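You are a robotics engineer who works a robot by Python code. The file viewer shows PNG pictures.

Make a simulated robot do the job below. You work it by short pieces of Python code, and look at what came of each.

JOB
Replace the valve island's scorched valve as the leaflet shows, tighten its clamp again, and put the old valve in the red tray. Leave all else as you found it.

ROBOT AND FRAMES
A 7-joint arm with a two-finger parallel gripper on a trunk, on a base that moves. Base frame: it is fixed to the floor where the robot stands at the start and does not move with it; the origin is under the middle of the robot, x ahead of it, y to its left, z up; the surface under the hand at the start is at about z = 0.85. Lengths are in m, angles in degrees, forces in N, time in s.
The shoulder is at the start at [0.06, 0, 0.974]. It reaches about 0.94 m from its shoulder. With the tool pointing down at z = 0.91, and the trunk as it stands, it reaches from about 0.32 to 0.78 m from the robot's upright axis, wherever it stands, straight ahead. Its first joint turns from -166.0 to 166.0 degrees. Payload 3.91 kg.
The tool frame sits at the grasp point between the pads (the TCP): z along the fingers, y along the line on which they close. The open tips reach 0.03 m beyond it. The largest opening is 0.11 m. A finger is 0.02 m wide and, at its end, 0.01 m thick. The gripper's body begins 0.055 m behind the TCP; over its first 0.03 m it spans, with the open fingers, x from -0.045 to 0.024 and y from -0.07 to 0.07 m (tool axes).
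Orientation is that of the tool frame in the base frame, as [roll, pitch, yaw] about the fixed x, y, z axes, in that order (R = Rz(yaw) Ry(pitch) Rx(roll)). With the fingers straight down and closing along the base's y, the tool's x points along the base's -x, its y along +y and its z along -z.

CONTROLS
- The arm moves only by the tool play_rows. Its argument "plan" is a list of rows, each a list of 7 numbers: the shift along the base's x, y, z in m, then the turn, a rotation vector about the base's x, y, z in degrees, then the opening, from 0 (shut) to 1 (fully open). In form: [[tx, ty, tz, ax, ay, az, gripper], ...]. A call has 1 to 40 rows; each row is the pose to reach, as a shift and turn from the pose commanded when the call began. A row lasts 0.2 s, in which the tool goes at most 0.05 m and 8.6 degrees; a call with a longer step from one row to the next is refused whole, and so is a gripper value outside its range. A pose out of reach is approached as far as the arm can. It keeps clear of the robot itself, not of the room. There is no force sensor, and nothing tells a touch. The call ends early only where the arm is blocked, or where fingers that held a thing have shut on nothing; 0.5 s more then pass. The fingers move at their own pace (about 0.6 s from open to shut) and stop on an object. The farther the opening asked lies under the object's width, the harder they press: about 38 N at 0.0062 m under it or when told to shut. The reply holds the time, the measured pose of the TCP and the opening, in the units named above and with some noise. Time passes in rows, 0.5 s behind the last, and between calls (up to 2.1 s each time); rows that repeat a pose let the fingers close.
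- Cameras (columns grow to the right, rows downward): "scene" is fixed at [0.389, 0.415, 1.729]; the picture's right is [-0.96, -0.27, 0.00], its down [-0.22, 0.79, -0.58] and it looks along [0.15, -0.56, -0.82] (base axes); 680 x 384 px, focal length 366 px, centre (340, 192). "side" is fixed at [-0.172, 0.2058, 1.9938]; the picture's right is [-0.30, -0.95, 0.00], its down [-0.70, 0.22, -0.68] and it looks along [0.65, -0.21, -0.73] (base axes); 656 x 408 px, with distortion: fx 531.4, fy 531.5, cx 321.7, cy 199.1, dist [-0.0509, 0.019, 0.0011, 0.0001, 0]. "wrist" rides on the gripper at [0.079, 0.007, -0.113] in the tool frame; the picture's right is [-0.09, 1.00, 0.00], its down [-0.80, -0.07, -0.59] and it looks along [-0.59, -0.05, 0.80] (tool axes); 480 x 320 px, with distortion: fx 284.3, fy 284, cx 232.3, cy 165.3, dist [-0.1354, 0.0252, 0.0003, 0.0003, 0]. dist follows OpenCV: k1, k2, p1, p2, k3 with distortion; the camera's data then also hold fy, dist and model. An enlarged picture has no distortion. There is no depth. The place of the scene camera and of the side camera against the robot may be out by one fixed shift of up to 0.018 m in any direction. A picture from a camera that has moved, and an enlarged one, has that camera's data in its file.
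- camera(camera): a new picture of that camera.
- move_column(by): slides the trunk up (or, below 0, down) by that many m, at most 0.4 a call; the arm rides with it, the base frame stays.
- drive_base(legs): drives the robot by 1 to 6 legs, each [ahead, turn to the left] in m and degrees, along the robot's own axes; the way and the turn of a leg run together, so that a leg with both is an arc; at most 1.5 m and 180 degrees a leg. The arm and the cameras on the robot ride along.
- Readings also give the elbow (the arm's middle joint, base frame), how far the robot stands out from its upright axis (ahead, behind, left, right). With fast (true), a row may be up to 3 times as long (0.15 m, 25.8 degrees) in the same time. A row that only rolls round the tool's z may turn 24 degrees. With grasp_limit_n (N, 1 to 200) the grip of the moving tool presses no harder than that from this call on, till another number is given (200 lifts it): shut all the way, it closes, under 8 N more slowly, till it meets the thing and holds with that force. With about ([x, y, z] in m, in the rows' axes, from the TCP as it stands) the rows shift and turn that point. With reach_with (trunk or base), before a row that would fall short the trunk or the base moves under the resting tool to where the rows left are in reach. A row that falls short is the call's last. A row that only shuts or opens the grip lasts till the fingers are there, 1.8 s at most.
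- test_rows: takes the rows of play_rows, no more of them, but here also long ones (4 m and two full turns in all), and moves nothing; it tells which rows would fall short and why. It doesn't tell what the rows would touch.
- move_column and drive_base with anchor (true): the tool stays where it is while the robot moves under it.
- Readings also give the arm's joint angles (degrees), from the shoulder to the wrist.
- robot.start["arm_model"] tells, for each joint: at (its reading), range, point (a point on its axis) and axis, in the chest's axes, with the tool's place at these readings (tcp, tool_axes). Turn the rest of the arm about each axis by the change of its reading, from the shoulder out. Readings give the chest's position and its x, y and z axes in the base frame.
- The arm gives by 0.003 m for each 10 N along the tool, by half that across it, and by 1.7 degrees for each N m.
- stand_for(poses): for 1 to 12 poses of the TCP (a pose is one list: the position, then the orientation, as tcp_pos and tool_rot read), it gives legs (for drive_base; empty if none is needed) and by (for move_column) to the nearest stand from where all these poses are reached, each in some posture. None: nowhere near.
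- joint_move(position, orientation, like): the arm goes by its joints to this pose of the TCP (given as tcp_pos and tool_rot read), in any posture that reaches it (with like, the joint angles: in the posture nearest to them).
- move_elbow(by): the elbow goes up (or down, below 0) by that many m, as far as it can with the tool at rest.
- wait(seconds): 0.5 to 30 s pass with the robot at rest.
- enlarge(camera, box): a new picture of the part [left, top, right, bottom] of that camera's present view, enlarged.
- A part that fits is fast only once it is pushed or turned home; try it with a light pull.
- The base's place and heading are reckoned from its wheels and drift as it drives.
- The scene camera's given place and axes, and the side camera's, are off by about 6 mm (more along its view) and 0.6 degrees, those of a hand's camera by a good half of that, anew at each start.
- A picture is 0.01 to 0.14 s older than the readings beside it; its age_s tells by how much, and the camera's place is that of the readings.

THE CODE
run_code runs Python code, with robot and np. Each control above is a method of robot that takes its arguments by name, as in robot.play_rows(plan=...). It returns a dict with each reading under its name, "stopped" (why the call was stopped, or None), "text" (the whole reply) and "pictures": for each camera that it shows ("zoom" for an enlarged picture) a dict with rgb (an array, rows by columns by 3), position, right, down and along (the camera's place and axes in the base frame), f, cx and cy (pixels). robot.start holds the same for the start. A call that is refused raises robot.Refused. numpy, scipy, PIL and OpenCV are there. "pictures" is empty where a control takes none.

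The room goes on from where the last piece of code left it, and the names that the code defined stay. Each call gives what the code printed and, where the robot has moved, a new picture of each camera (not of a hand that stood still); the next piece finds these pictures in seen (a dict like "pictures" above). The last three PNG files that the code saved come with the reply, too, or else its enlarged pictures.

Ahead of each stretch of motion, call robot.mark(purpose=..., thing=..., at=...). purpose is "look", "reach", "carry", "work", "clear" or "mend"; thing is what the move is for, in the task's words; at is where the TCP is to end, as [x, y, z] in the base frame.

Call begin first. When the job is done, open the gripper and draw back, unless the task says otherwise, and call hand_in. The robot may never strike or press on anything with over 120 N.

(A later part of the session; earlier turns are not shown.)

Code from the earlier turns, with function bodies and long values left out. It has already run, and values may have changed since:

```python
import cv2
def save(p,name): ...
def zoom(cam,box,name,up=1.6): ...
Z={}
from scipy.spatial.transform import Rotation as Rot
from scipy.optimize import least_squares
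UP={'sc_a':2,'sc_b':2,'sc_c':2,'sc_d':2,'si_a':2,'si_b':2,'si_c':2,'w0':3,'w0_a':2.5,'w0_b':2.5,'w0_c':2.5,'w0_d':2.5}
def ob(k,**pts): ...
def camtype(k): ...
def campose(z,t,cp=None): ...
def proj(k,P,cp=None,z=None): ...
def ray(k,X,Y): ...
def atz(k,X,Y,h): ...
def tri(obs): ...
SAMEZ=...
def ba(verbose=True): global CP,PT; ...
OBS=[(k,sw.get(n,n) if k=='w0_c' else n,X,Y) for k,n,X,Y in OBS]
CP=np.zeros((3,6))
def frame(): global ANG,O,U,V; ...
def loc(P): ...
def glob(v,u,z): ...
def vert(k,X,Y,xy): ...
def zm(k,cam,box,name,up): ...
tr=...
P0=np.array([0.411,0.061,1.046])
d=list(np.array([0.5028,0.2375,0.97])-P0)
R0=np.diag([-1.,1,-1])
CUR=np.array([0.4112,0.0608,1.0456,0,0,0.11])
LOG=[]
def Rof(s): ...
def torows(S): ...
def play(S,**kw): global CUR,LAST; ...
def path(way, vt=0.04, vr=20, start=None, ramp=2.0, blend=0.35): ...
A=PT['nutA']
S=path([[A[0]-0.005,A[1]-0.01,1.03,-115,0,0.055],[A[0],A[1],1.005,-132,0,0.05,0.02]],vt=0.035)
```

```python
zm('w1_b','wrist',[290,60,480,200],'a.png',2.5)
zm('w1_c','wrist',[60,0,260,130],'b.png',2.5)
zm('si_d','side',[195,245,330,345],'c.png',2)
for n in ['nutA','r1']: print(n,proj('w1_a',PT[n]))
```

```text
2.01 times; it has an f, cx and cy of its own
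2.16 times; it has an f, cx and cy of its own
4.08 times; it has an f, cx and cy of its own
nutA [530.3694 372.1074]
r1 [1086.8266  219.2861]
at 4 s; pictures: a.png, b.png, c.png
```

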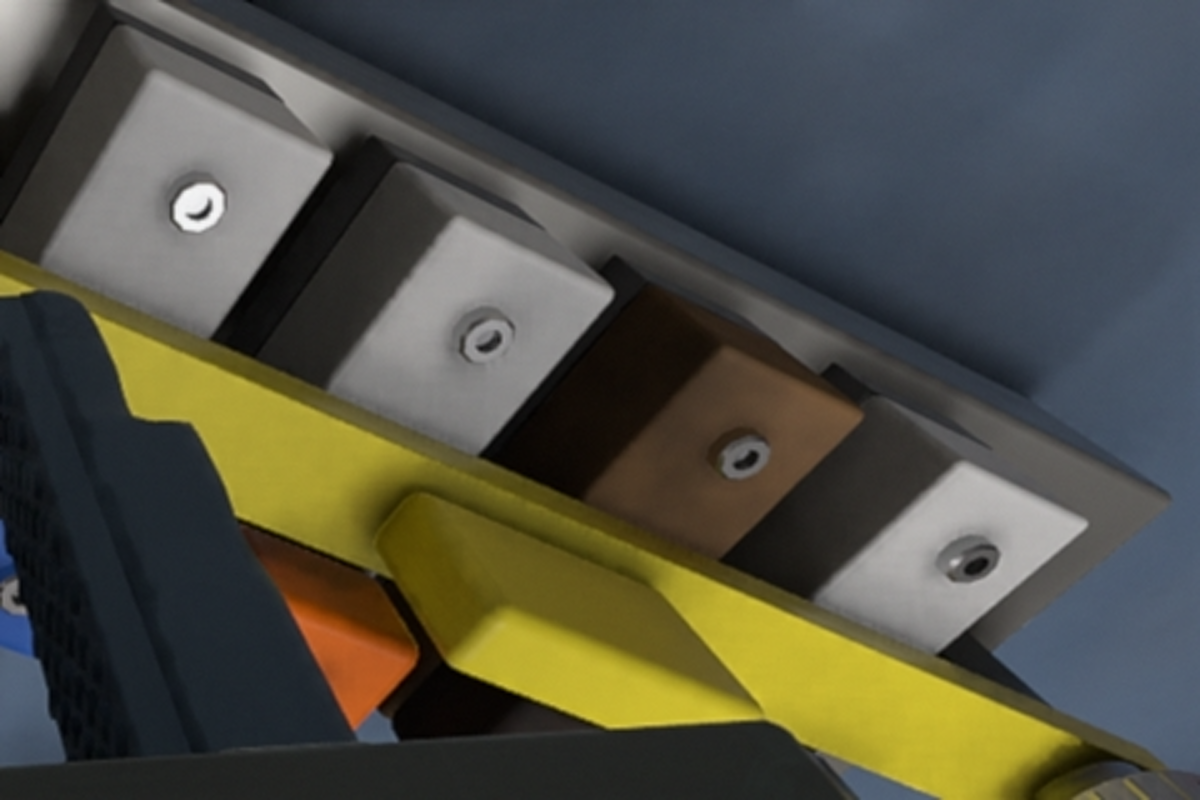

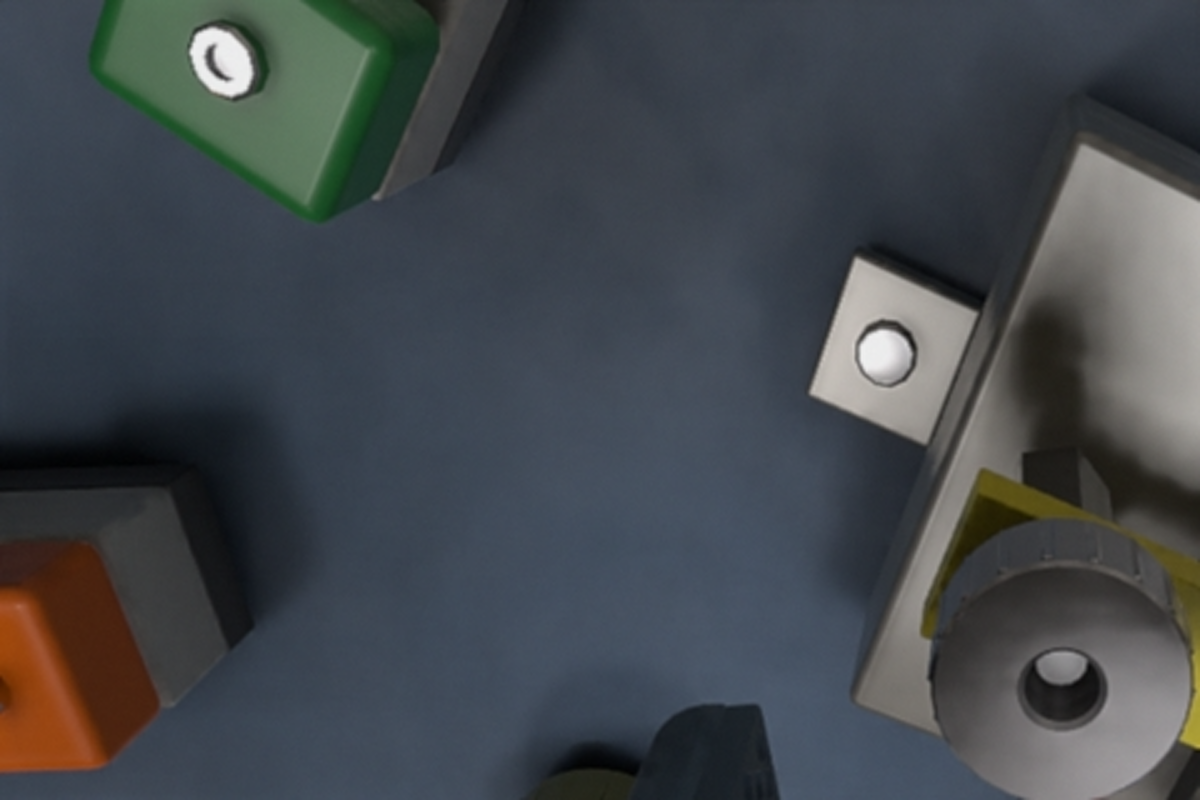

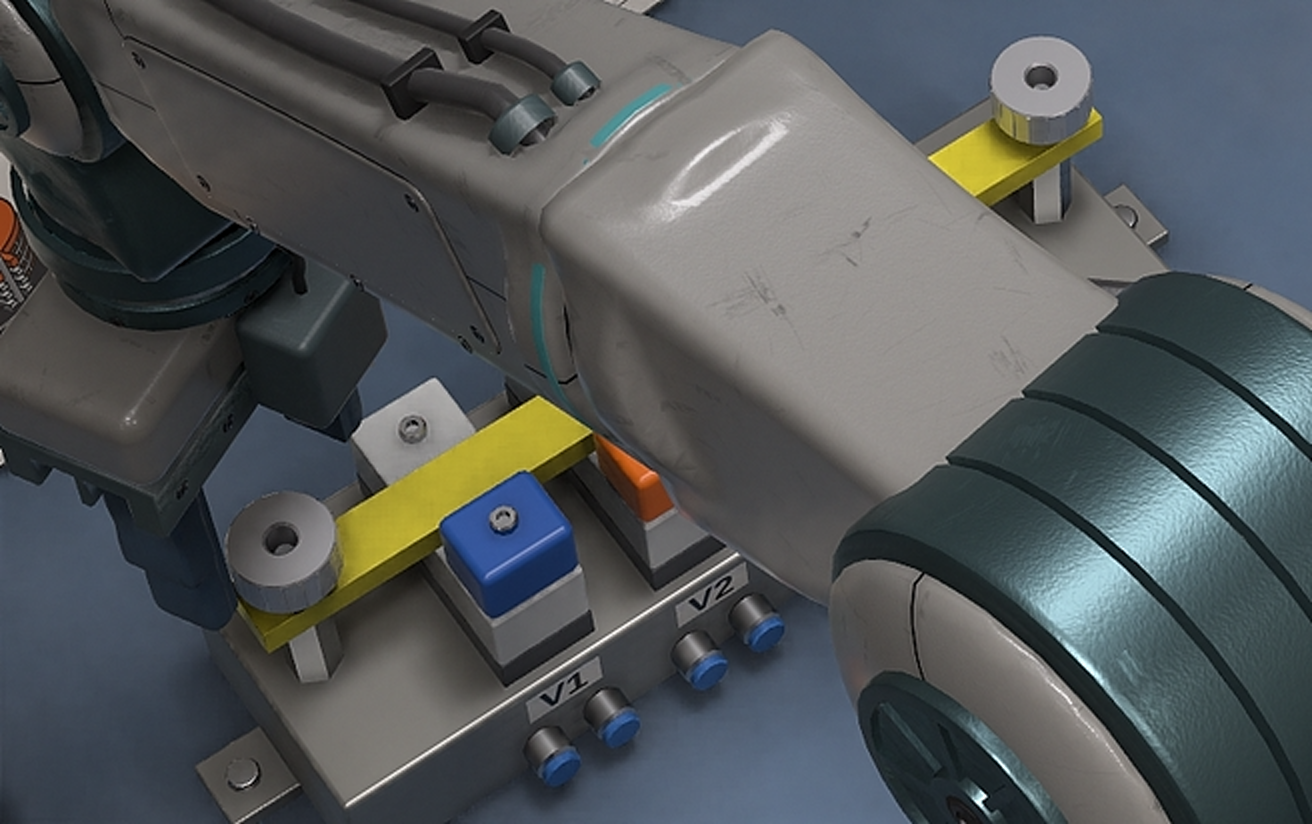

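```python
ob('w1_a',nutA=(578,342),r1=(1130,195))
ob('w1_b',r2=(488,340),r3=(745,457),r4=(975,563))
ob('w1_c',gc=(223,61),tab=(886,354),cornAr=(1079,136),cornA=(854,700))
ob('w1',nutB=(1426,644))
ob('si_d',nutB=(1041,76))
SHOT={'w0':(np.array(robot.start['tcp_pos']),robot.start['tool_rot'],robot.start['opening']),'w1':(np.array(LAST['tcp_pos']),LAST['tool_rot'],LAST['opening'])}
def toolpt(sh,q):
    p,e,o=SHOT[sh]; return p+Rot.from_euler('xyz',e,degrees=True).apply(q)
for sx in (1,-1):
    for sy in (-1,1):
        print(sx,sy,proj('w1_a',toolpt('w1',[0.01*sx,sy*0.0261,0.03])),proj('w0',toolpt('w0',[0.01*sx,sy*0.055,0.03])))
DS={}
def campose(z,t,cp=None,ds=None):
    cp=CP if cp is None else cp
    if 'R' not in z:
        R=np.array([z['right'],z['down'],z['along']]).T
        u,s,vt=np.linalg.svd(R); z['R']=u@vt
    R=z['R']
    p=np.array(z['position'])+(R@cp[t,3:] if t==2 else cp[t,3:])
    R=R@cv2.Rodrigues(cp[t,:3])[0]
    if ds is not None:
        D=cv2.Rodrigues(ds[0][:3])[0]; p=ds[1]+D@(p-ds[1])+ds[0][3:]; R=D@R
    return p,R
def getpose(k,cp=None,dsd=None):
    dsd=DS if dsd is None else dsd; sh=k.split('_')[0]
    return campose(Z[k],camtype(k),cp,(dsd[sh],SHOT[sh][0]) if sh in dsd else None)
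def proj(k,P,cp=None,dsd=None,pose=None):
    z=Z[k]; p,R=pose or getpose(k,cp,dsd); q=(np.asarray(P)-p)@R
    return np.stack([z['f']*q[...,0]/q[...,2]+z['cx'],z['f']*q[...,1]/q[...,2]+z['cy']],-1)*UP[k]
def ray(k,X,Y):
    z=Z[k]; p,R=getpose(k)
    d=R@np.array([(X/UP[k]-z['cx'])/z['f'],(Y/UP[k]-z['cy'])/z['f'],1]); return p,d/np.linalg.norm(d)
def ba(show=None):
    global CP,PT,DS
    names=sorted({o[1] for o in OBS}); shots=sorted({o[0].split('_')[0] for o in OBS if camtype(o[0])==2}); keys={o[0] for o in OBS}
    x0=[]
    for n in names:
        oo=[(o[0],o[2],o[3]) for o in OBS if o[1]==n]
        x0.append(PT[n] if n in PT else (tri(oo) if len({tuple(Z[o[0]]['position']) for o in oo})>1 else atz(*oo[0],0.9)))
    m=18+6*len(shots)
    def res(x):
        cp=x[:18].reshape(3,6);dsd=dict(zip(shots,x[18:m].reshape(-1,6)));P=dict(zip(names,x[m:].reshape(-1,3)));r=[]
        po={k:getpose(k,cp,dsd) for k in keys}
        for k,n,X,Y in OBS:
            d=np.linalg.norm(P[n]-Z[k]['position'])
            r+=list((proj(k,P[n],pose=po[k])-[X,Y])/UP[k]/Z[k]['f']*d/(0.0006 if ('corn' in n or Z[k]['f']<300) else 0.00025))
        for t in range(3):
            r+=list(cp[t,:3]/np.radians(0.5 if t<2 else 0.3));r+=list(cp[t,3:]/(0.010 if t<2 else 0.003))
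        for s in shots: r+=list(dsd[s][:3]/np.radians(0.1))+list(dsd[s][3:]/0.0003)
        for g in SAMEZ:
            g=[n for n in g if n in P]
            for n in g[1:]: r.append((P[n][2]-P[g[0]][2])/0.0002)
        for k,sx,sy,X,Y in TIPS:
            sh=k.split('_')[0];Q=toolpt(sh,[0.0095*sx,sy*SHOT[sh][2]/2,0.03])
            r+=list((proj(k,Q,cp,{})-[X,Y])/UP[k]/Z[k]['f']*0.16/0.001)
        return np.array(r)
    s=least_squares(res,np.r_[CP.ravel(),np.ravel([DS.get(s,np.zeros(6)) for s in shots]),np.ravel(x0)],x_scale=0.001,max_nfev=15)
    CP=s.x[:18].reshape(3,6);DS=dict(zip(shots,s.x[18:m].reshape(-1,6)));PT=dict(zip(names,s.x[m:].reshape(-1,3)))
    sd=np.sqrt(np.diag(np.linalg.pinv(s.jac.T@s.jac)))
    print('cost',s.cost,len(s.fun));print(np.c_[np.degrees(CP[:,:3]),CP[:,3:]*1000])
    for k in shots: print(k,np.degrees(DS[k][:3]),DS[k][3:]*1000)
    frame()
    for i,n in enumerate(names):
        if show is None or n in show: print(n,PT[n],sd[m+3*i:m+3+3*i],loc(PT[n]))
    for i,o in enumerate(OBS):
        if np.abs(s.fun[2*i:2*i+2]).max()>2: print('big',o,s.fun[2*i:2*i+2])
    print('ANG',ANG)
TIPS=[]
ba(['nutA','nutB','gb1'])
for sx in (1,-1):
    for sy in (-1,1):
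        print(sx,sy,proj('w1_a',toolpt('w1',[0.01*sx,sy*0.0261,0.03]),None,{}),proj('w0',toolpt('w0',[0.01*sx,sy*0.055,0.03]),None,{}))
TIPS=[('w1_a',1,-1,216,362),('w1_a',-1,-1,255,556),('w1_a',1,1,862,311),('w1_a',-1,1,856,510),('w0',1,-1,428,373),('w0',-1,-1,452,446),('w0_c',1,1,37,195),('w0_c',-1,1,0,410)]
ba()
```

```text
1 -1 [218.5061 392.1315] [437.7802 381.9056]
1 1 [827.8282 343.3363] [952.7785 340.972 ]
-1 -1 [259.9967 587.4869] [462.9625 458.8273]
-1 1 [826.7856 545.1063] [941.6951 423.3617]
cost 10.483331719979772 157
[[-0.1319  0.4238  0.4145  3.9942 -1.6799  3.2429]
 [ 0.1295 -0.0355  0.275   4.9481 -6.1709  6.6507]
 [-0.0463  0.2846 -0.0069 -1.5997  0.3555  1.1173]]
w0 [-0.0091  0.0261 -0.008 ] [ 0.005  -0.0013 -0.0787]
w1 [-0.0493 -0.0058  0.0299] [-0.0137  0.0083  0.0718]
gb1 [0.4657 0.3605 0.8461] [0.001  0.0017 0.004 ] [0.004  0.2605 0.8461]
nutA [0.5053 0.2362 0.9534] [0.0005 0.0008 0.0034] [-0.      0.1301  0.9534]
nutB [ 0.5918 -0.0092  0.9535] [0.0009 0.0011 0.0034] [-0.     -0.1301  0.9535]
ANG 19.41947797948737
1 -1 [237.1405 377.7008] [444.0917 376.3497]
1 1 [852.1418 327.7625] [963.9256 334.4469]
-1 -1 [277.8069 575.5121] [469.1071 454.2277]
-1 1 [849.4416 532.1566] [951.9602 417.9371]
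cost 18.62397586430235 173
[[-0.133   0.3922  0.3627  5.2693 -5.8799 -7.0232]
 [ 0.0921 -0.018   0.2092 15.2637 -6.8664 -6.803 ]
 [-0.0067  0.3212 -0.062  -0.5244  1.3353  4.1068]]
w0 [-0.0476  0.0439 -0.0226] [-0.0301 -0.0896 -0.1789]
w1 [-0.0653 -0.0218  0.0349] [0.0109 0.1011 0.1934]
bc [0.3875 0.0448 0.9067] [0.0005 0.0005 0.001 ] [-0.1742 -0.0115  0.9067]
br [ 0.4047 -0.0065  0.8853] [0.0006 0.0007 0.0012] [-0.1751 -0.0656  0.8853]
brass [0.3863 0.2419 0.8698] [0.0005 0.0006 0.001 ] [-0.1096  0.1747  0.8698]
c1 [0.4974 0.1755 0.947 ] [0.0004 0.0004 0.0009] [-0.027   0.0751  0.947 ]
c2 [0.5143 0.1282 0.947 ] [0.0004 0.0003 0.0009] [-0.0269  0.0249  0.947 ]
c3 [0.5309 0.081  0.947 ] [0.0005 0.0004 0.0009] [-0.0269 -0.0252  0.947 ]
c4 [0.5476 0.0336 0.947 ] [0.0006 0.0006 0.0009] [-0.027  -0.0753  0.947 ]
cornA [0.4585 0.2347 0.8873] [0.0005 0.0005 0.0011] [-0.0439  0.1439  0.8873]
cornAr [0.5413 0.2641 0.8873] [0.0006 0.0006 0.0011] [0.0439 0.144  0.8873]
cornB [ 0.5543 -0.0364  0.8873] [0.0009 0.0008 0.0011] [-0.044  -0.1436  0.8873]
gb1 [0.4659 0.357  0.8483] [0.0008 0.0008 0.0013] [0.0039 0.2568 0.8483]
gb2 [0.4697 0.3278 0.8484] [0.0007 0.0007 0.0012] [-0.0023  0.228   0.8484]
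gc [0.4804 0.3441 0.9067] [0.0007 0.0007 0.0009] [0.0132 0.2397 0.9067]
gr [0.5337 0.3505 0.8853] [0.0008 0.0008 0.0012] [0.0655 0.228  0.8853]
gt1 [0.5443 0.3664 0.882 ] [0.0009 0.0009 0.0013] [0.0809 0.2394 0.882 ]
gt2 [0.5477 0.3375 0.882 ] [0.0008 0.0008 0.0013] [0.0744 0.211  0.882 ]
nutA [0.5051 0.2346 0.9541] [0.0004 0.0004 0.0009] [0.     0.1283 0.9541]
nutB [ 0.5907 -0.0072  0.9542] [0.0007 0.0007 0.0009] [ 0.     -0.1283  0.9542]
r1 [0.5484 0.1934 0.9253] [0.0004 0.0004 0.0009] [0.027  0.075  0.9253]
r2 [0.5652 0.1462 0.9253] [0.0004 0.0004 0.0009] [0.0271 0.0249 0.9253]
r3 [0.582  0.099  0.9253] [0.0005 0.0005 0.0009] [ 0.0272 -0.0252  0.9253]
r4 [0.5987 0.0519 0.9253] [0.0006 0.0006 0.0009] [ 0.0273 -0.0752  0.9253]
tab [0.4957 0.2619 0.856 ] [0.0005 0.0005 0.0011] [0.0002 0.1571 0.856 ]
ANG 19.474250717445678
at 4 s; pictures: none, as the robot has not moved
```

```python
def shot(n): SHOT[n]=(np.array(LAST['tcp_pos']),LAST['tool_rot'],LAST['opening'])
robot.mark(purpose='reach',thing='left thumb nut of the clamp',at=[0.5052,0.235,0.9685])
play(path([[0.5052,0.235,0.99,-135,0,0.05,0.015],[0.5052,0.235,0.9685,-135,0,0.05,0.015]]))
shot('w2')
zm('w2_a','wrist',[150,65,330,185],'a.png',2.5)
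zm('w2_b','wrist',[290,60,480,200],'b.png',2.5)
zm('w2_c','wrist',[40,0,240,130],'c.png',2.5)
for n in ['nutA','r1']: print(n,proj('w2_a',PT[n]))
```

```text
5 rows t 5.5 cmd [   0.5052    0.235     0.9685 -135.        0.        0.05  ] 
  err mm [-0.1 -0.3  0.6] rot err [-0.14  0.14  0.2 ] open 0.0522 j [-27.2, 22.4, 0.9, 96.7, -0.6, 61.0, 163.2] stopped None
2.58 times; it has an f, cx and cy of its own
2.01 times; it has an f, cx and cy of its own
2.12 times; it has an f, cx and cy of its own
nutA [521.7042 488.2073]
r1 [1185.6205  258.0022]
at 5 s; pictures: scene, wrist, side, a.png, b.png, c.png
```

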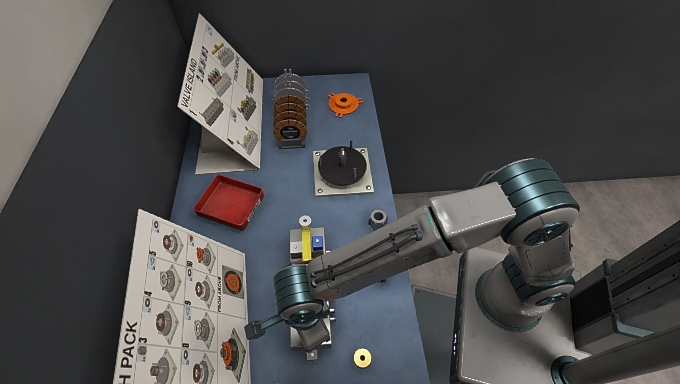

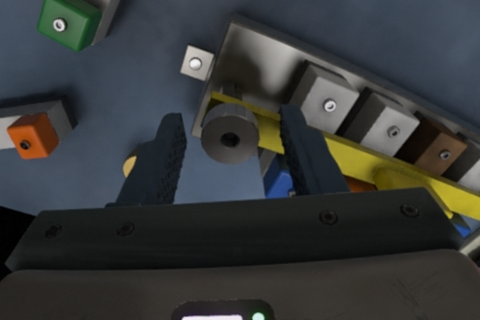

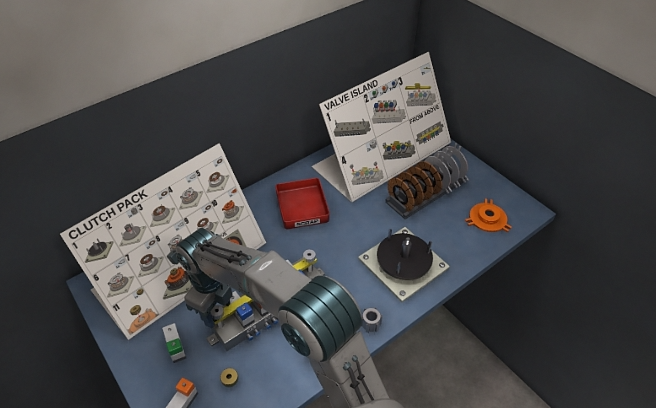

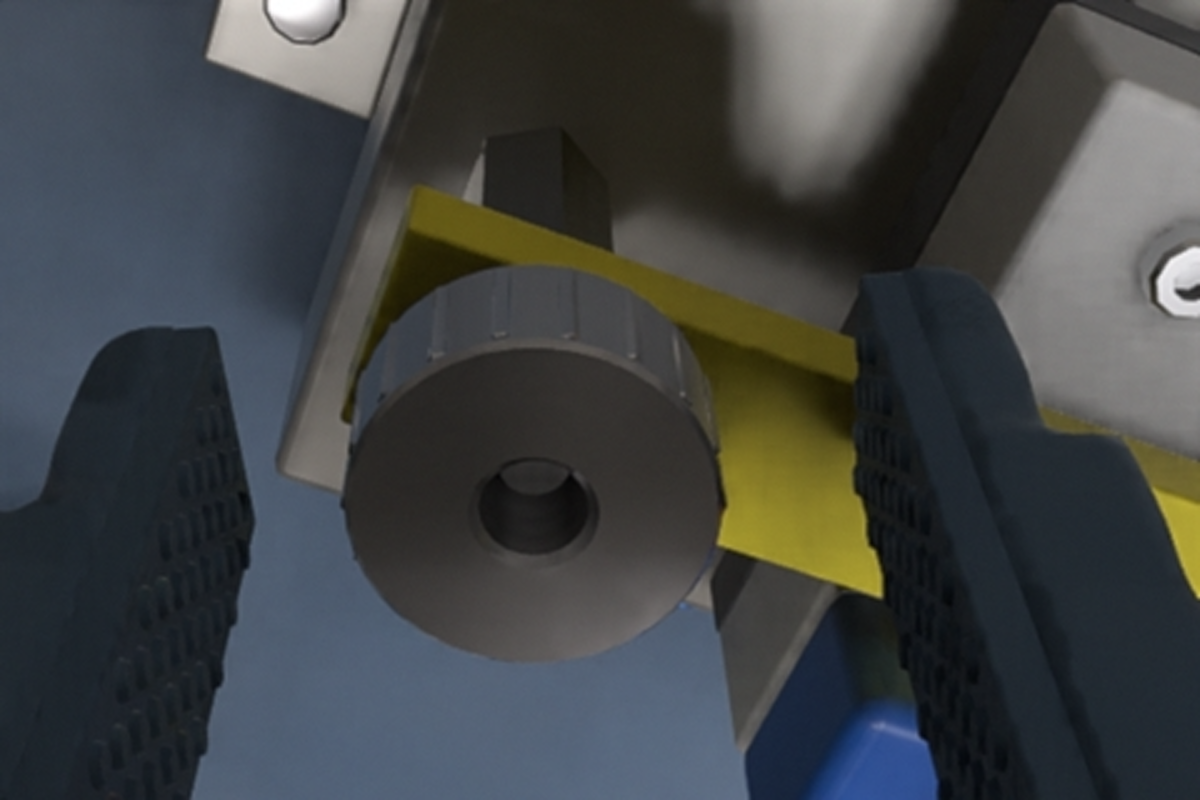

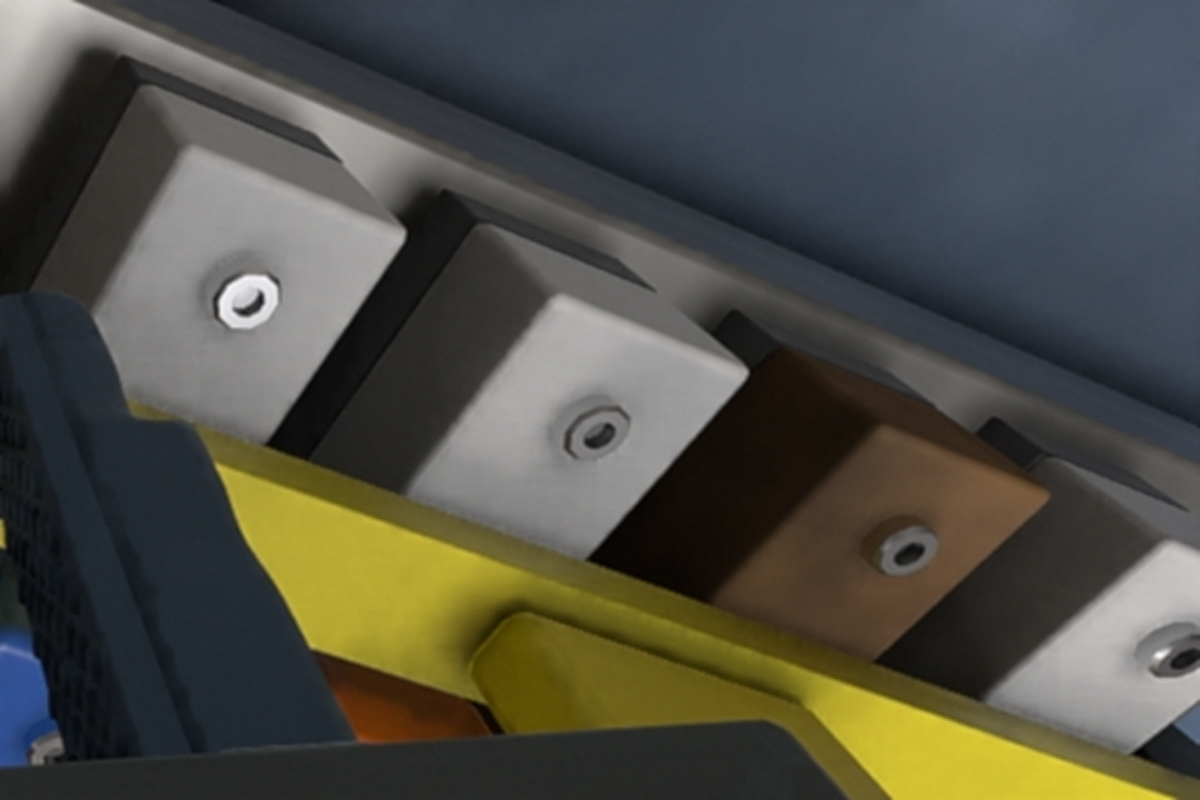

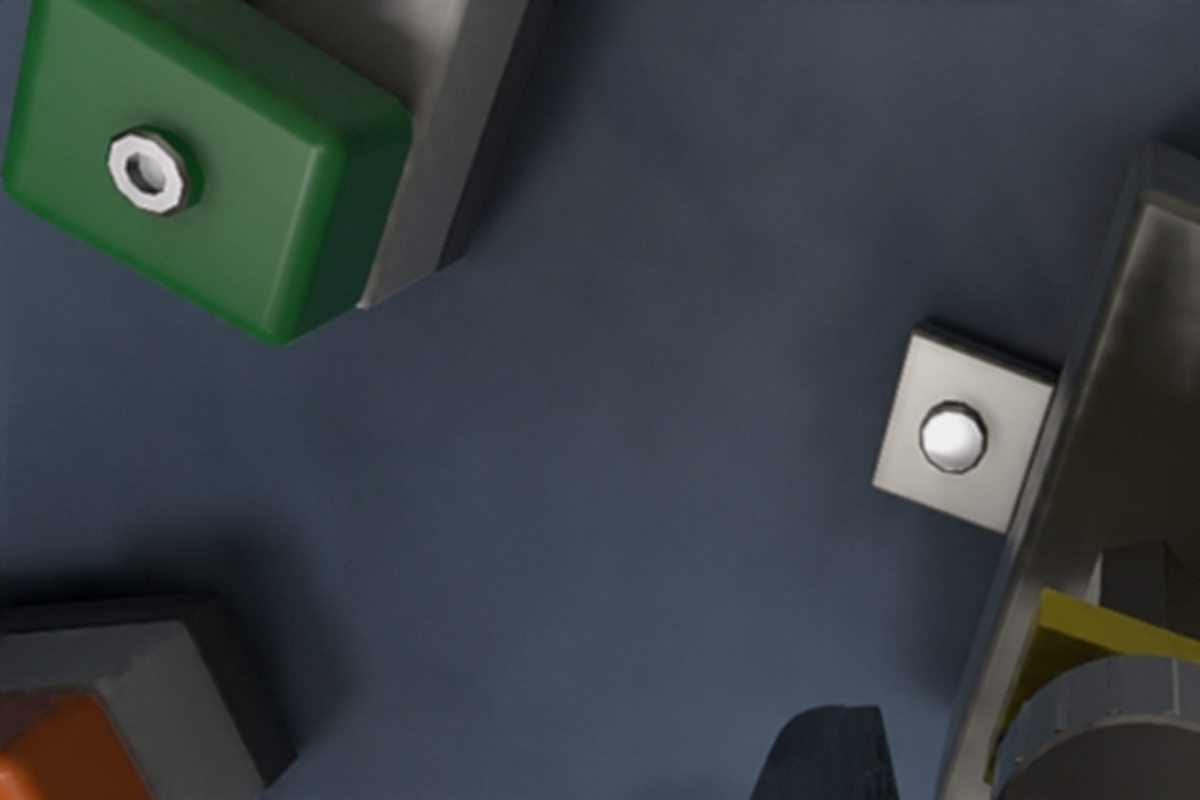

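```python
ob('w2_a',nutA=(534,508))
ob('w2_b',r1=(247,301),r2=(599,433),r3=(909,551),r4=(1184,659))
ob('w2_c',gc=(146,172),tab=(952,438),cornAr=(1143,194))
ob('w2_a',cornA=(278,470))
CMD={'w0':np.array([0.4112,0.0608,1.0456,0,0,0.11]),'w1':LOG[0][0],'w2':LOG[1][0]}
def shot(n,free=True):
    SHOT[n]=(np.array(LAST['tcp_pos']),LAST['tool_rot'],LAST['opening'])
    if free: CMD[n]=CUR.copy()
OFF=np.zeros(6)
def shoterr(s):
    Rm=Rot.from_euler('xyz',SHOT[s][1],degrees=True)*Rot.from_matrix(R0)
    return np.r_[(Rm*Rof(CMD[s]).inv()).as_rotvec(),SHOT[s][0]-CMD[s][:3]]
def ba(show=None,tipsd=0.0015):
    global CP,PT,DS,OFF
    names=sorted({o[1] for o in OBS}); shots=sorted({o[0].split('_')[0] for o in OBS if camtype(o[0])==2}); keys={o[0] for o in OBS}
    x0=[]
    for n in names:
        oo=[(o[0],o[2],o[3]) for o in OBS if o[1]==n]
        x0.append(PT[n] if n in PT else (tri(oo) if len({tuple(Z[o[0]]['position']) for o in oo})>1 else atz(*oo[0],0.9)))
    m=24+6*len(shots); SE={s:shoterr(s) for s in shots if s in CMD}
    TQ=[toolpt(k.split('_')[0],[0.0095*sx,sy*SHOT[k.split('_')[0]][2]/2,0.03]) for k,sx,sy,X,Y in TIPS]
    G={k:([names.index(o[1]) for o in OBS if o[0]==k],np.array([o[2:] for o in OBS if o[0]==k]),np.array([0.0006 if ('corn' in o[1] or Z[k]['f']<300) else 0.00025 for o in OBS if o[0]==k])) for k in sorted(keys)}
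    order=[o for k in G for o in OBS if o[0]==k]
    def res(x):
        cp=x[:18].reshape(3,6);off=x[18:24];dsd=dict(zip(shots,x[24:m].reshape(-1,6)));PP=x[m:].reshape(-1,3);P=dict(zip(names,PP));r=[]
        for k,(ii,XY,sg) in G.items():
            d=np.linalg.norm(PP[ii]-Z[k]['position'],axis=1)
            r+=list(((proj(k,PP[ii],cp,dsd)-XY)/UP[k]/Z[k]['f']*(d/sg)[:,None]).ravel())
        for t in range(3):
            r+=list(cp[t,:3]/np.radians(0.5 if t<2 else 0.3));r+=list(cp[t,3:]/(0.010 if t<2 else 0.003))
        r+=list(off[:3]/np.radians(0.15))+list(off[3:]/0.0006)
        for s in shots:
            r+=list(dsd[s][:3]/np.radians(0.15))+list(dsd[s][3:]/0.0005)
            if s in SE:
                e=SE[s]+dsd[s]-off; r+=list(e[:3]/np.radians(0.12))+list(e[3:]/0.0003)
        for g in SAMEZ:
            g=[n for n in g if n in P]
            for n in g[1:]: r.append((P[n][2]-P[g[0]][2])/0.0002)
        for (k,sx,sy,X,Y),Q in zip(TIPS,TQ):
            r+=list((proj(k,Q,cp,{})-[X,Y])/UP[k]/Z[k]['f']*0.16/tipsd)
        return np.array(r)
    s=least_squares(res,np.r_[CP.ravel(),OFF,np.ravel([DS.get(s,np.zeros(6)) for s in shots]),np.ravel(x0)],x_scale=0.001,max_nfev=15)
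    CP=s.x[:18].reshape(3,6);OFF=s.x[18:24];DS=dict(zip(shots,s.x[24:m].reshape(-1,6)));PT=dict(zip(names,s.x[m:].reshape(-1,3)))
    sd=np.sqrt(np.diag(np.linalg.pinv(s.jac.T@s.jac)))
    print('cost',s.cost,len(s.fun));print(np.c_[np.degrees(CP[:,:3]),CP[:,3:]*1000].round(2));print('OFF',np.degrees(OFF[:3]),OFF[3:]*1000)
    for k in shots: print(k,np.degrees(DS[k][:3]).round(2),(DS[k][3:]*1000).round(2), 'vs cmd',((SE[k]+DS[k])*np.r_[[57.3]*3,[1000]*3]).round(2) if k in SE else '')
    frame()
    for i,n in enumerate(names):
        if show is None or n in show: print(n,PT[n],sd[m+3*i:m+3+3*i],loc(PT[n]))
    for i,o in enumerate(order):
        if np.abs(s.fun[2*i:2*i+2]).max()>2: print('big',o,s.fun[2*i:2*i+2])
    print('ANG',ANG)
ba(['nutA','nutB','gb1'],1)
ba(['nutA','nutB','gb1'])
```

```text
cost 25.511260191430505 221
[[-0.09  0.47  0.4   5.44 -4.08 -1.3 ]
 [ 0.19 -0.07  0.28 10.25 -7.59 -1.01]
 [-0.18  0.29 -0.02 -0.95  1.77  0.72]]
OFF [-0.0507  0.0436  0.0763] [-0.1262  0.0188  0.0038]
w0 [ 0.02  0.1  -0.02] [ 0.2  -0.26 -0.2 ] vs cmd [ 0.02 -0.    0.08 -0.2   0.14  0.2 ]
w1 [-0.04  0.02  0.  ] [-0.32 -0.45  0.82] vs cmd [-0.25  0.08  0.   -0.28 -0.51 -0.18]
w2 [ 0.19 -0.06 -0.  ] [ 0.17  0.73 -0.61] vs cmd [ 0.05  0.08  0.2   0.07  0.43 -0.01]
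gb1 [0.466  0.3579 0.8506] [0.001  0.0013 0.0035] [0.0041 0.2579 0.8506]
nutA [0.5051 0.2348 0.9569] [0.0005 0.0007 0.0031] [0.     0.1288 0.9569]
nutB [ 0.5907 -0.0082  0.957 ] [0.0008 0.0009 0.0031] [ 0.     -0.1288  0.957 ]
ANG 19.41680795218283
cost 29.30727444314931 221
[[-0.1   0.46  0.38  5.84 -5.6  -6.51]
 [ 0.15 -0.05  0.25 14.09 -7.67 -6.98]
 [-0.14  0.31 -0.05 -0.57  1.09  3.2 ]]
OFF [-0.0653  0.0447  0.0738] [-0.1288  0.0198  0.0109]
w0 [-0.01  0.11 -0.03] [ 0.18 -0.3  -0.23] vs cmd [-0.01  0.01  0.07 -0.22  0.1   0.17]
w1 [-0.05  0.02  0.  ] [-0.32 -0.43  0.79] vs cmd [-0.27  0.08  0.   -0.28 -0.49 -0.21]
w2 [ 0.18 -0.07 -0.  ] [ 0.18  0.76 -0.52] vs cmd [0.04 0.08 0.2  0.08 0.46 0.08]
gb1 [0.466  0.3567 0.8493] [0.0009 0.0009 0.0014] [0.004  0.2567 0.8493]
nutA [0.505  0.2342 0.9552] [0.0005 0.0005 0.0011] [0.     0.1282 0.9552]
nutB [ 0.5903 -0.0076  0.9553] [0.0007 0.0007 0.0011] [ 0.     -0.1282  0.9553]
ANG 19.433431411523465
at 5 s; pictures: none, as the robot has not moved
```

```python
def st(**kw):
    s=CUR.copy()
    for k,v in kw.items(): s['x y z yaw tilt o'.split().index(k)]=v
    return s
def roll(s0,yaw,dz=0,vr=23):
    e=s0.copy();e[3]=yaw;e[2]+=dz
    return path([e],start=s0,vr=vr,ramp=1.5)
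robot.mark(purpose='work',thing='left thumb nut: unscrew',at=[0.5051,0.2346,0.970])
g=st(x=0.5051,y=0.2346,o=0)
play([g,g,g])
shot('w3',False); zm('w3_a','wrist',[150,65,330,185],'a.png',2.5)
try: play(roll(CUR,190,0.0015))
except robot.Refused as e:
    print(e); play(roll(CUR,190,0))
shot('w4',False); zm('w4_a','wrist',[150,65,330,185],'b.png',2.5)
zm('w4','wrist',[0,0,480,320],'c.png',3)
```

```text
3 rows t 6.4 cmd [   0.5051    0.2346    0.9685 -135.        0.        0.    ] 
  err mm [-0.9  1.   0.1] rot err [-0.07  0.21  0.2 ] open 0.0285 j [-27.2, 22.4, 0.9, 96.7, -0.5, 61.0, 163.3] stopped None
2.58 times; it has an f, cx and cy of its own
16 rows t 10.0 cmd [  0.5051   0.2346   0.97   190.       0.       0.    ] 
  err mm [-1.   0.9  1. ] rot err [-0.02  0.1   0.5 ] open 0.0285 j [18.9, 40.4, 70.1, 96.7, -39.8, 72.2, -130.3] stopped None
2.58 times; it has an f, cx and cy of its own
0.86 times; it has an f, cx and cy of its own
at 10 s; pictures: scene, wrist, side, a.png, b.png, c.png
```

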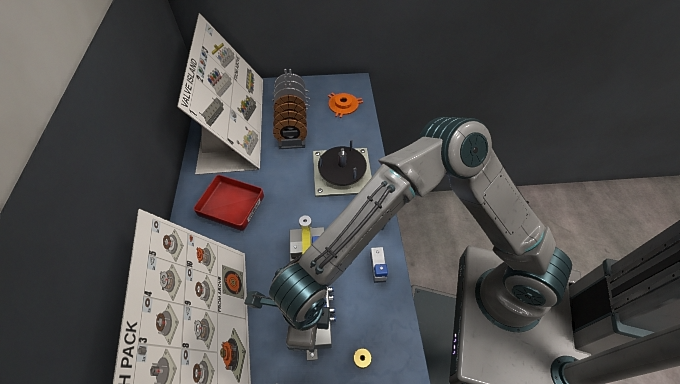

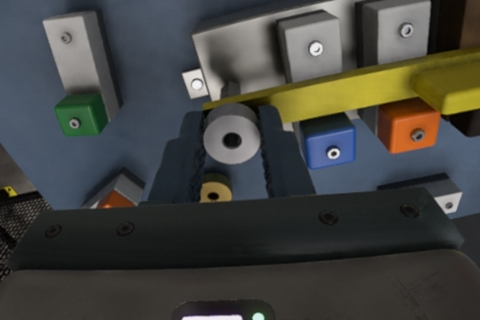

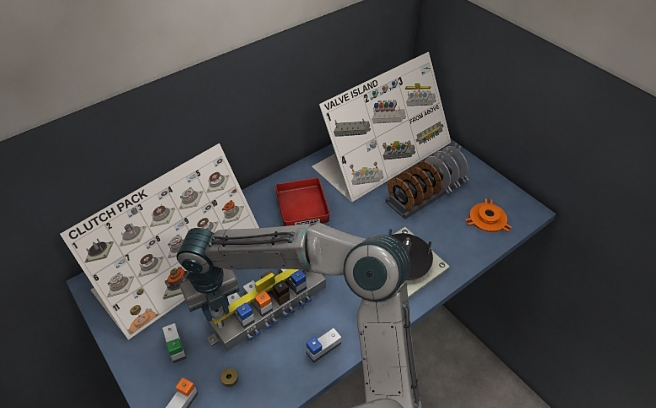

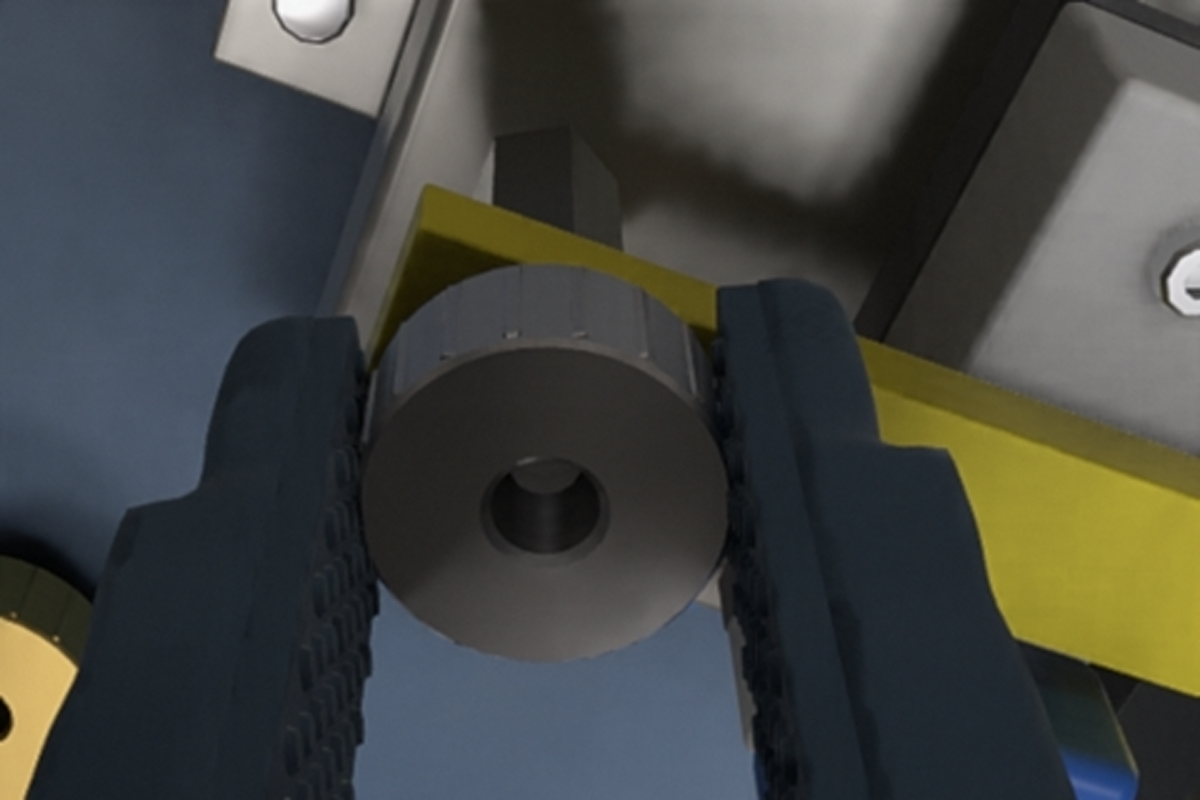

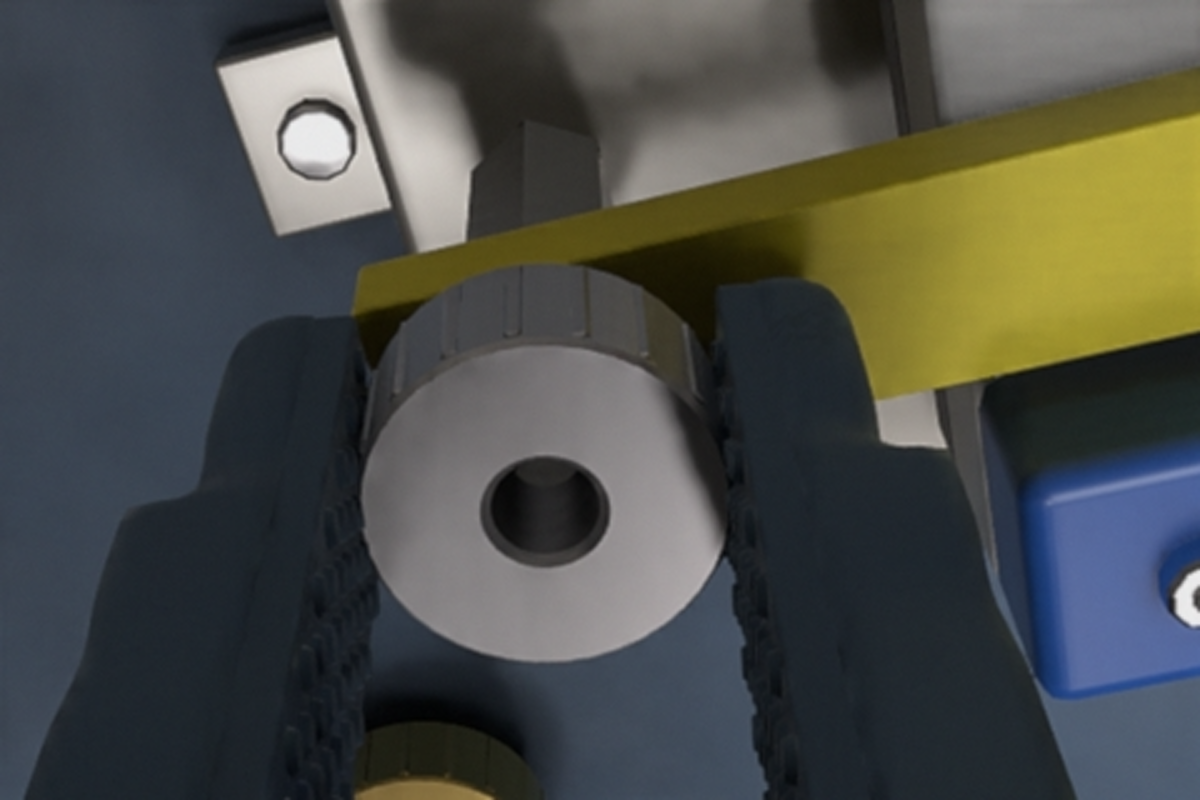

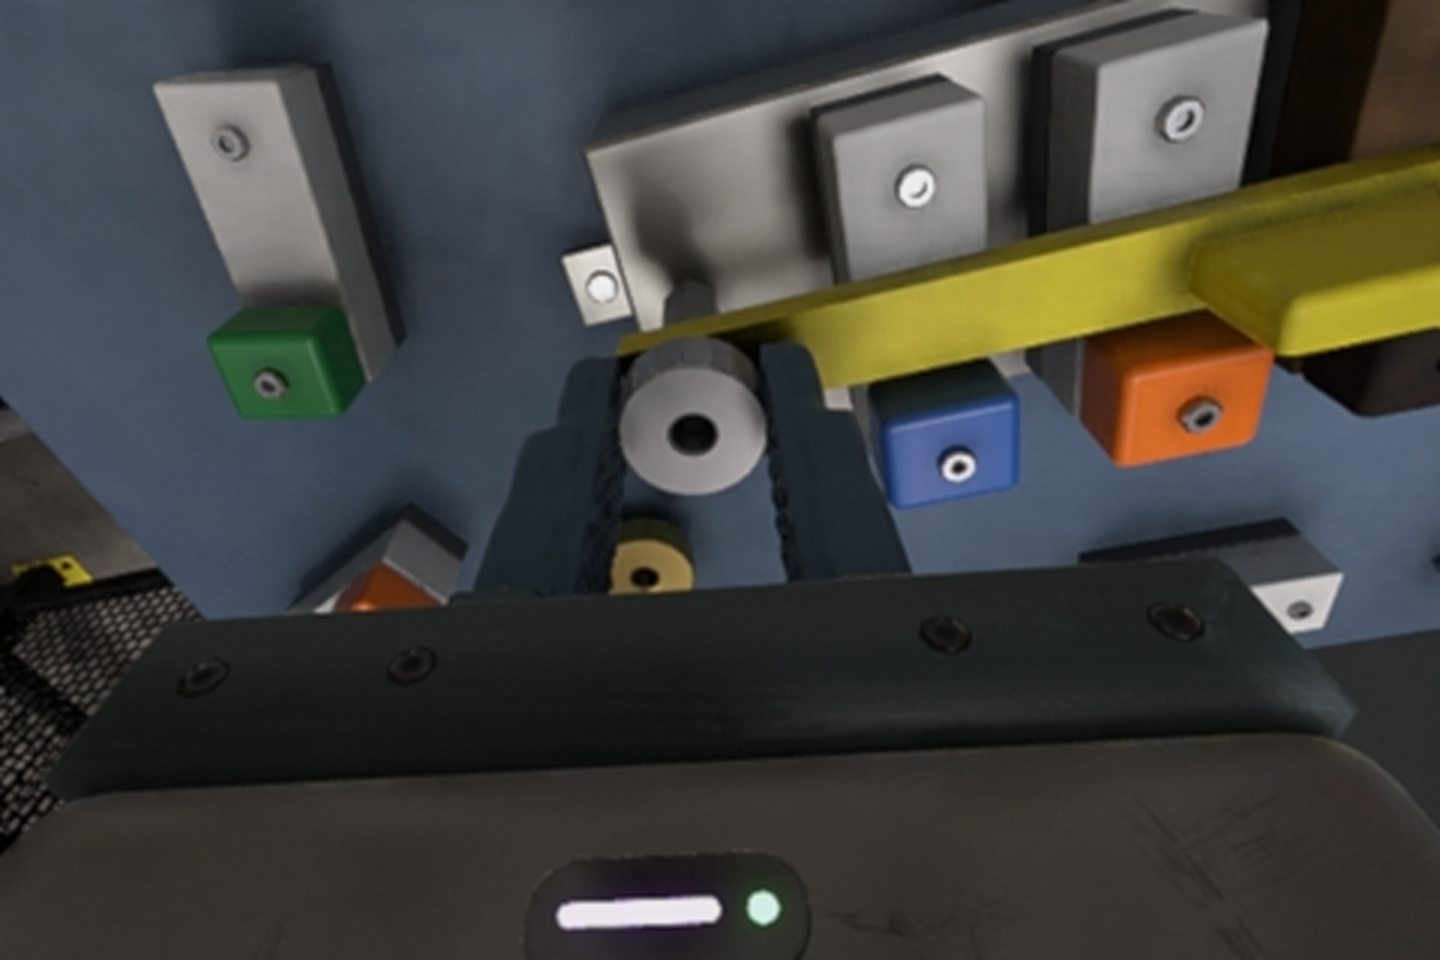

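```python
zm('w4_b','wrist',[270,10,460,170],'b.png',2.5)
zm('w4_c','wrist',[30,10,230,150],'c.png',2.5)
robot.mark(purpose='work',thing='left thumb nut: light pull',at=[0.5044,0.2353,0.974])
play([st(x=0.5044,y=0.2353,z=0.974)])
shot('w5',False); zm('w5_a','wrist',[150,65,330,185],'a.png',2.5)
print(LAST['text'])
```

```text
1.74 times; it has an f, cx and cy of its own
2.00 times; it has an f, cx and cy of its own
1 rows t 10.3 cmd [  0.5044   0.2353   0.974  190.       0.       0.    ] 
  err mm [-0.3  0.2 -3. ] rot err [-0.02  0.1   0.4 ] open 0.0285 j [18.9, 40.3, 70.1, 96.7, -39.7, 72.1, -130.2] stopped None
2.58 times; it has an f, cx and cy of its own
time: 10.3
tcp_pos: [0.5041, 0.2355, 0.971]
tool_rot: [-180.0, 0.1, 10.4]
opening: 0.0285
joint angles: [18.9, 40.3, 70.1, 96.7, -39.7, 72.1, -130.2]
elbow: [0.3119, -0.0515, 1.257]
joints allow a turn about the tool's z of: [340.0, -60.0]
trunk travel left (down, up): [-0.419, 0.191]
robot x, y, heading: [0.0009, -0.0013, 0.2]
stands out: [0.607, 0.25, 0.295, 0.258]
chest position: [-0.0, 0.0002, 0.9726]
chest axes: [[1.0, 0.0001, -0.0005], [-0.0001, 1.0, -0.0004], [0.0005, 0.0004, 1.0]]
at 10 s; pictures: scene, wrist, side, b.png, c.png, a.png
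```

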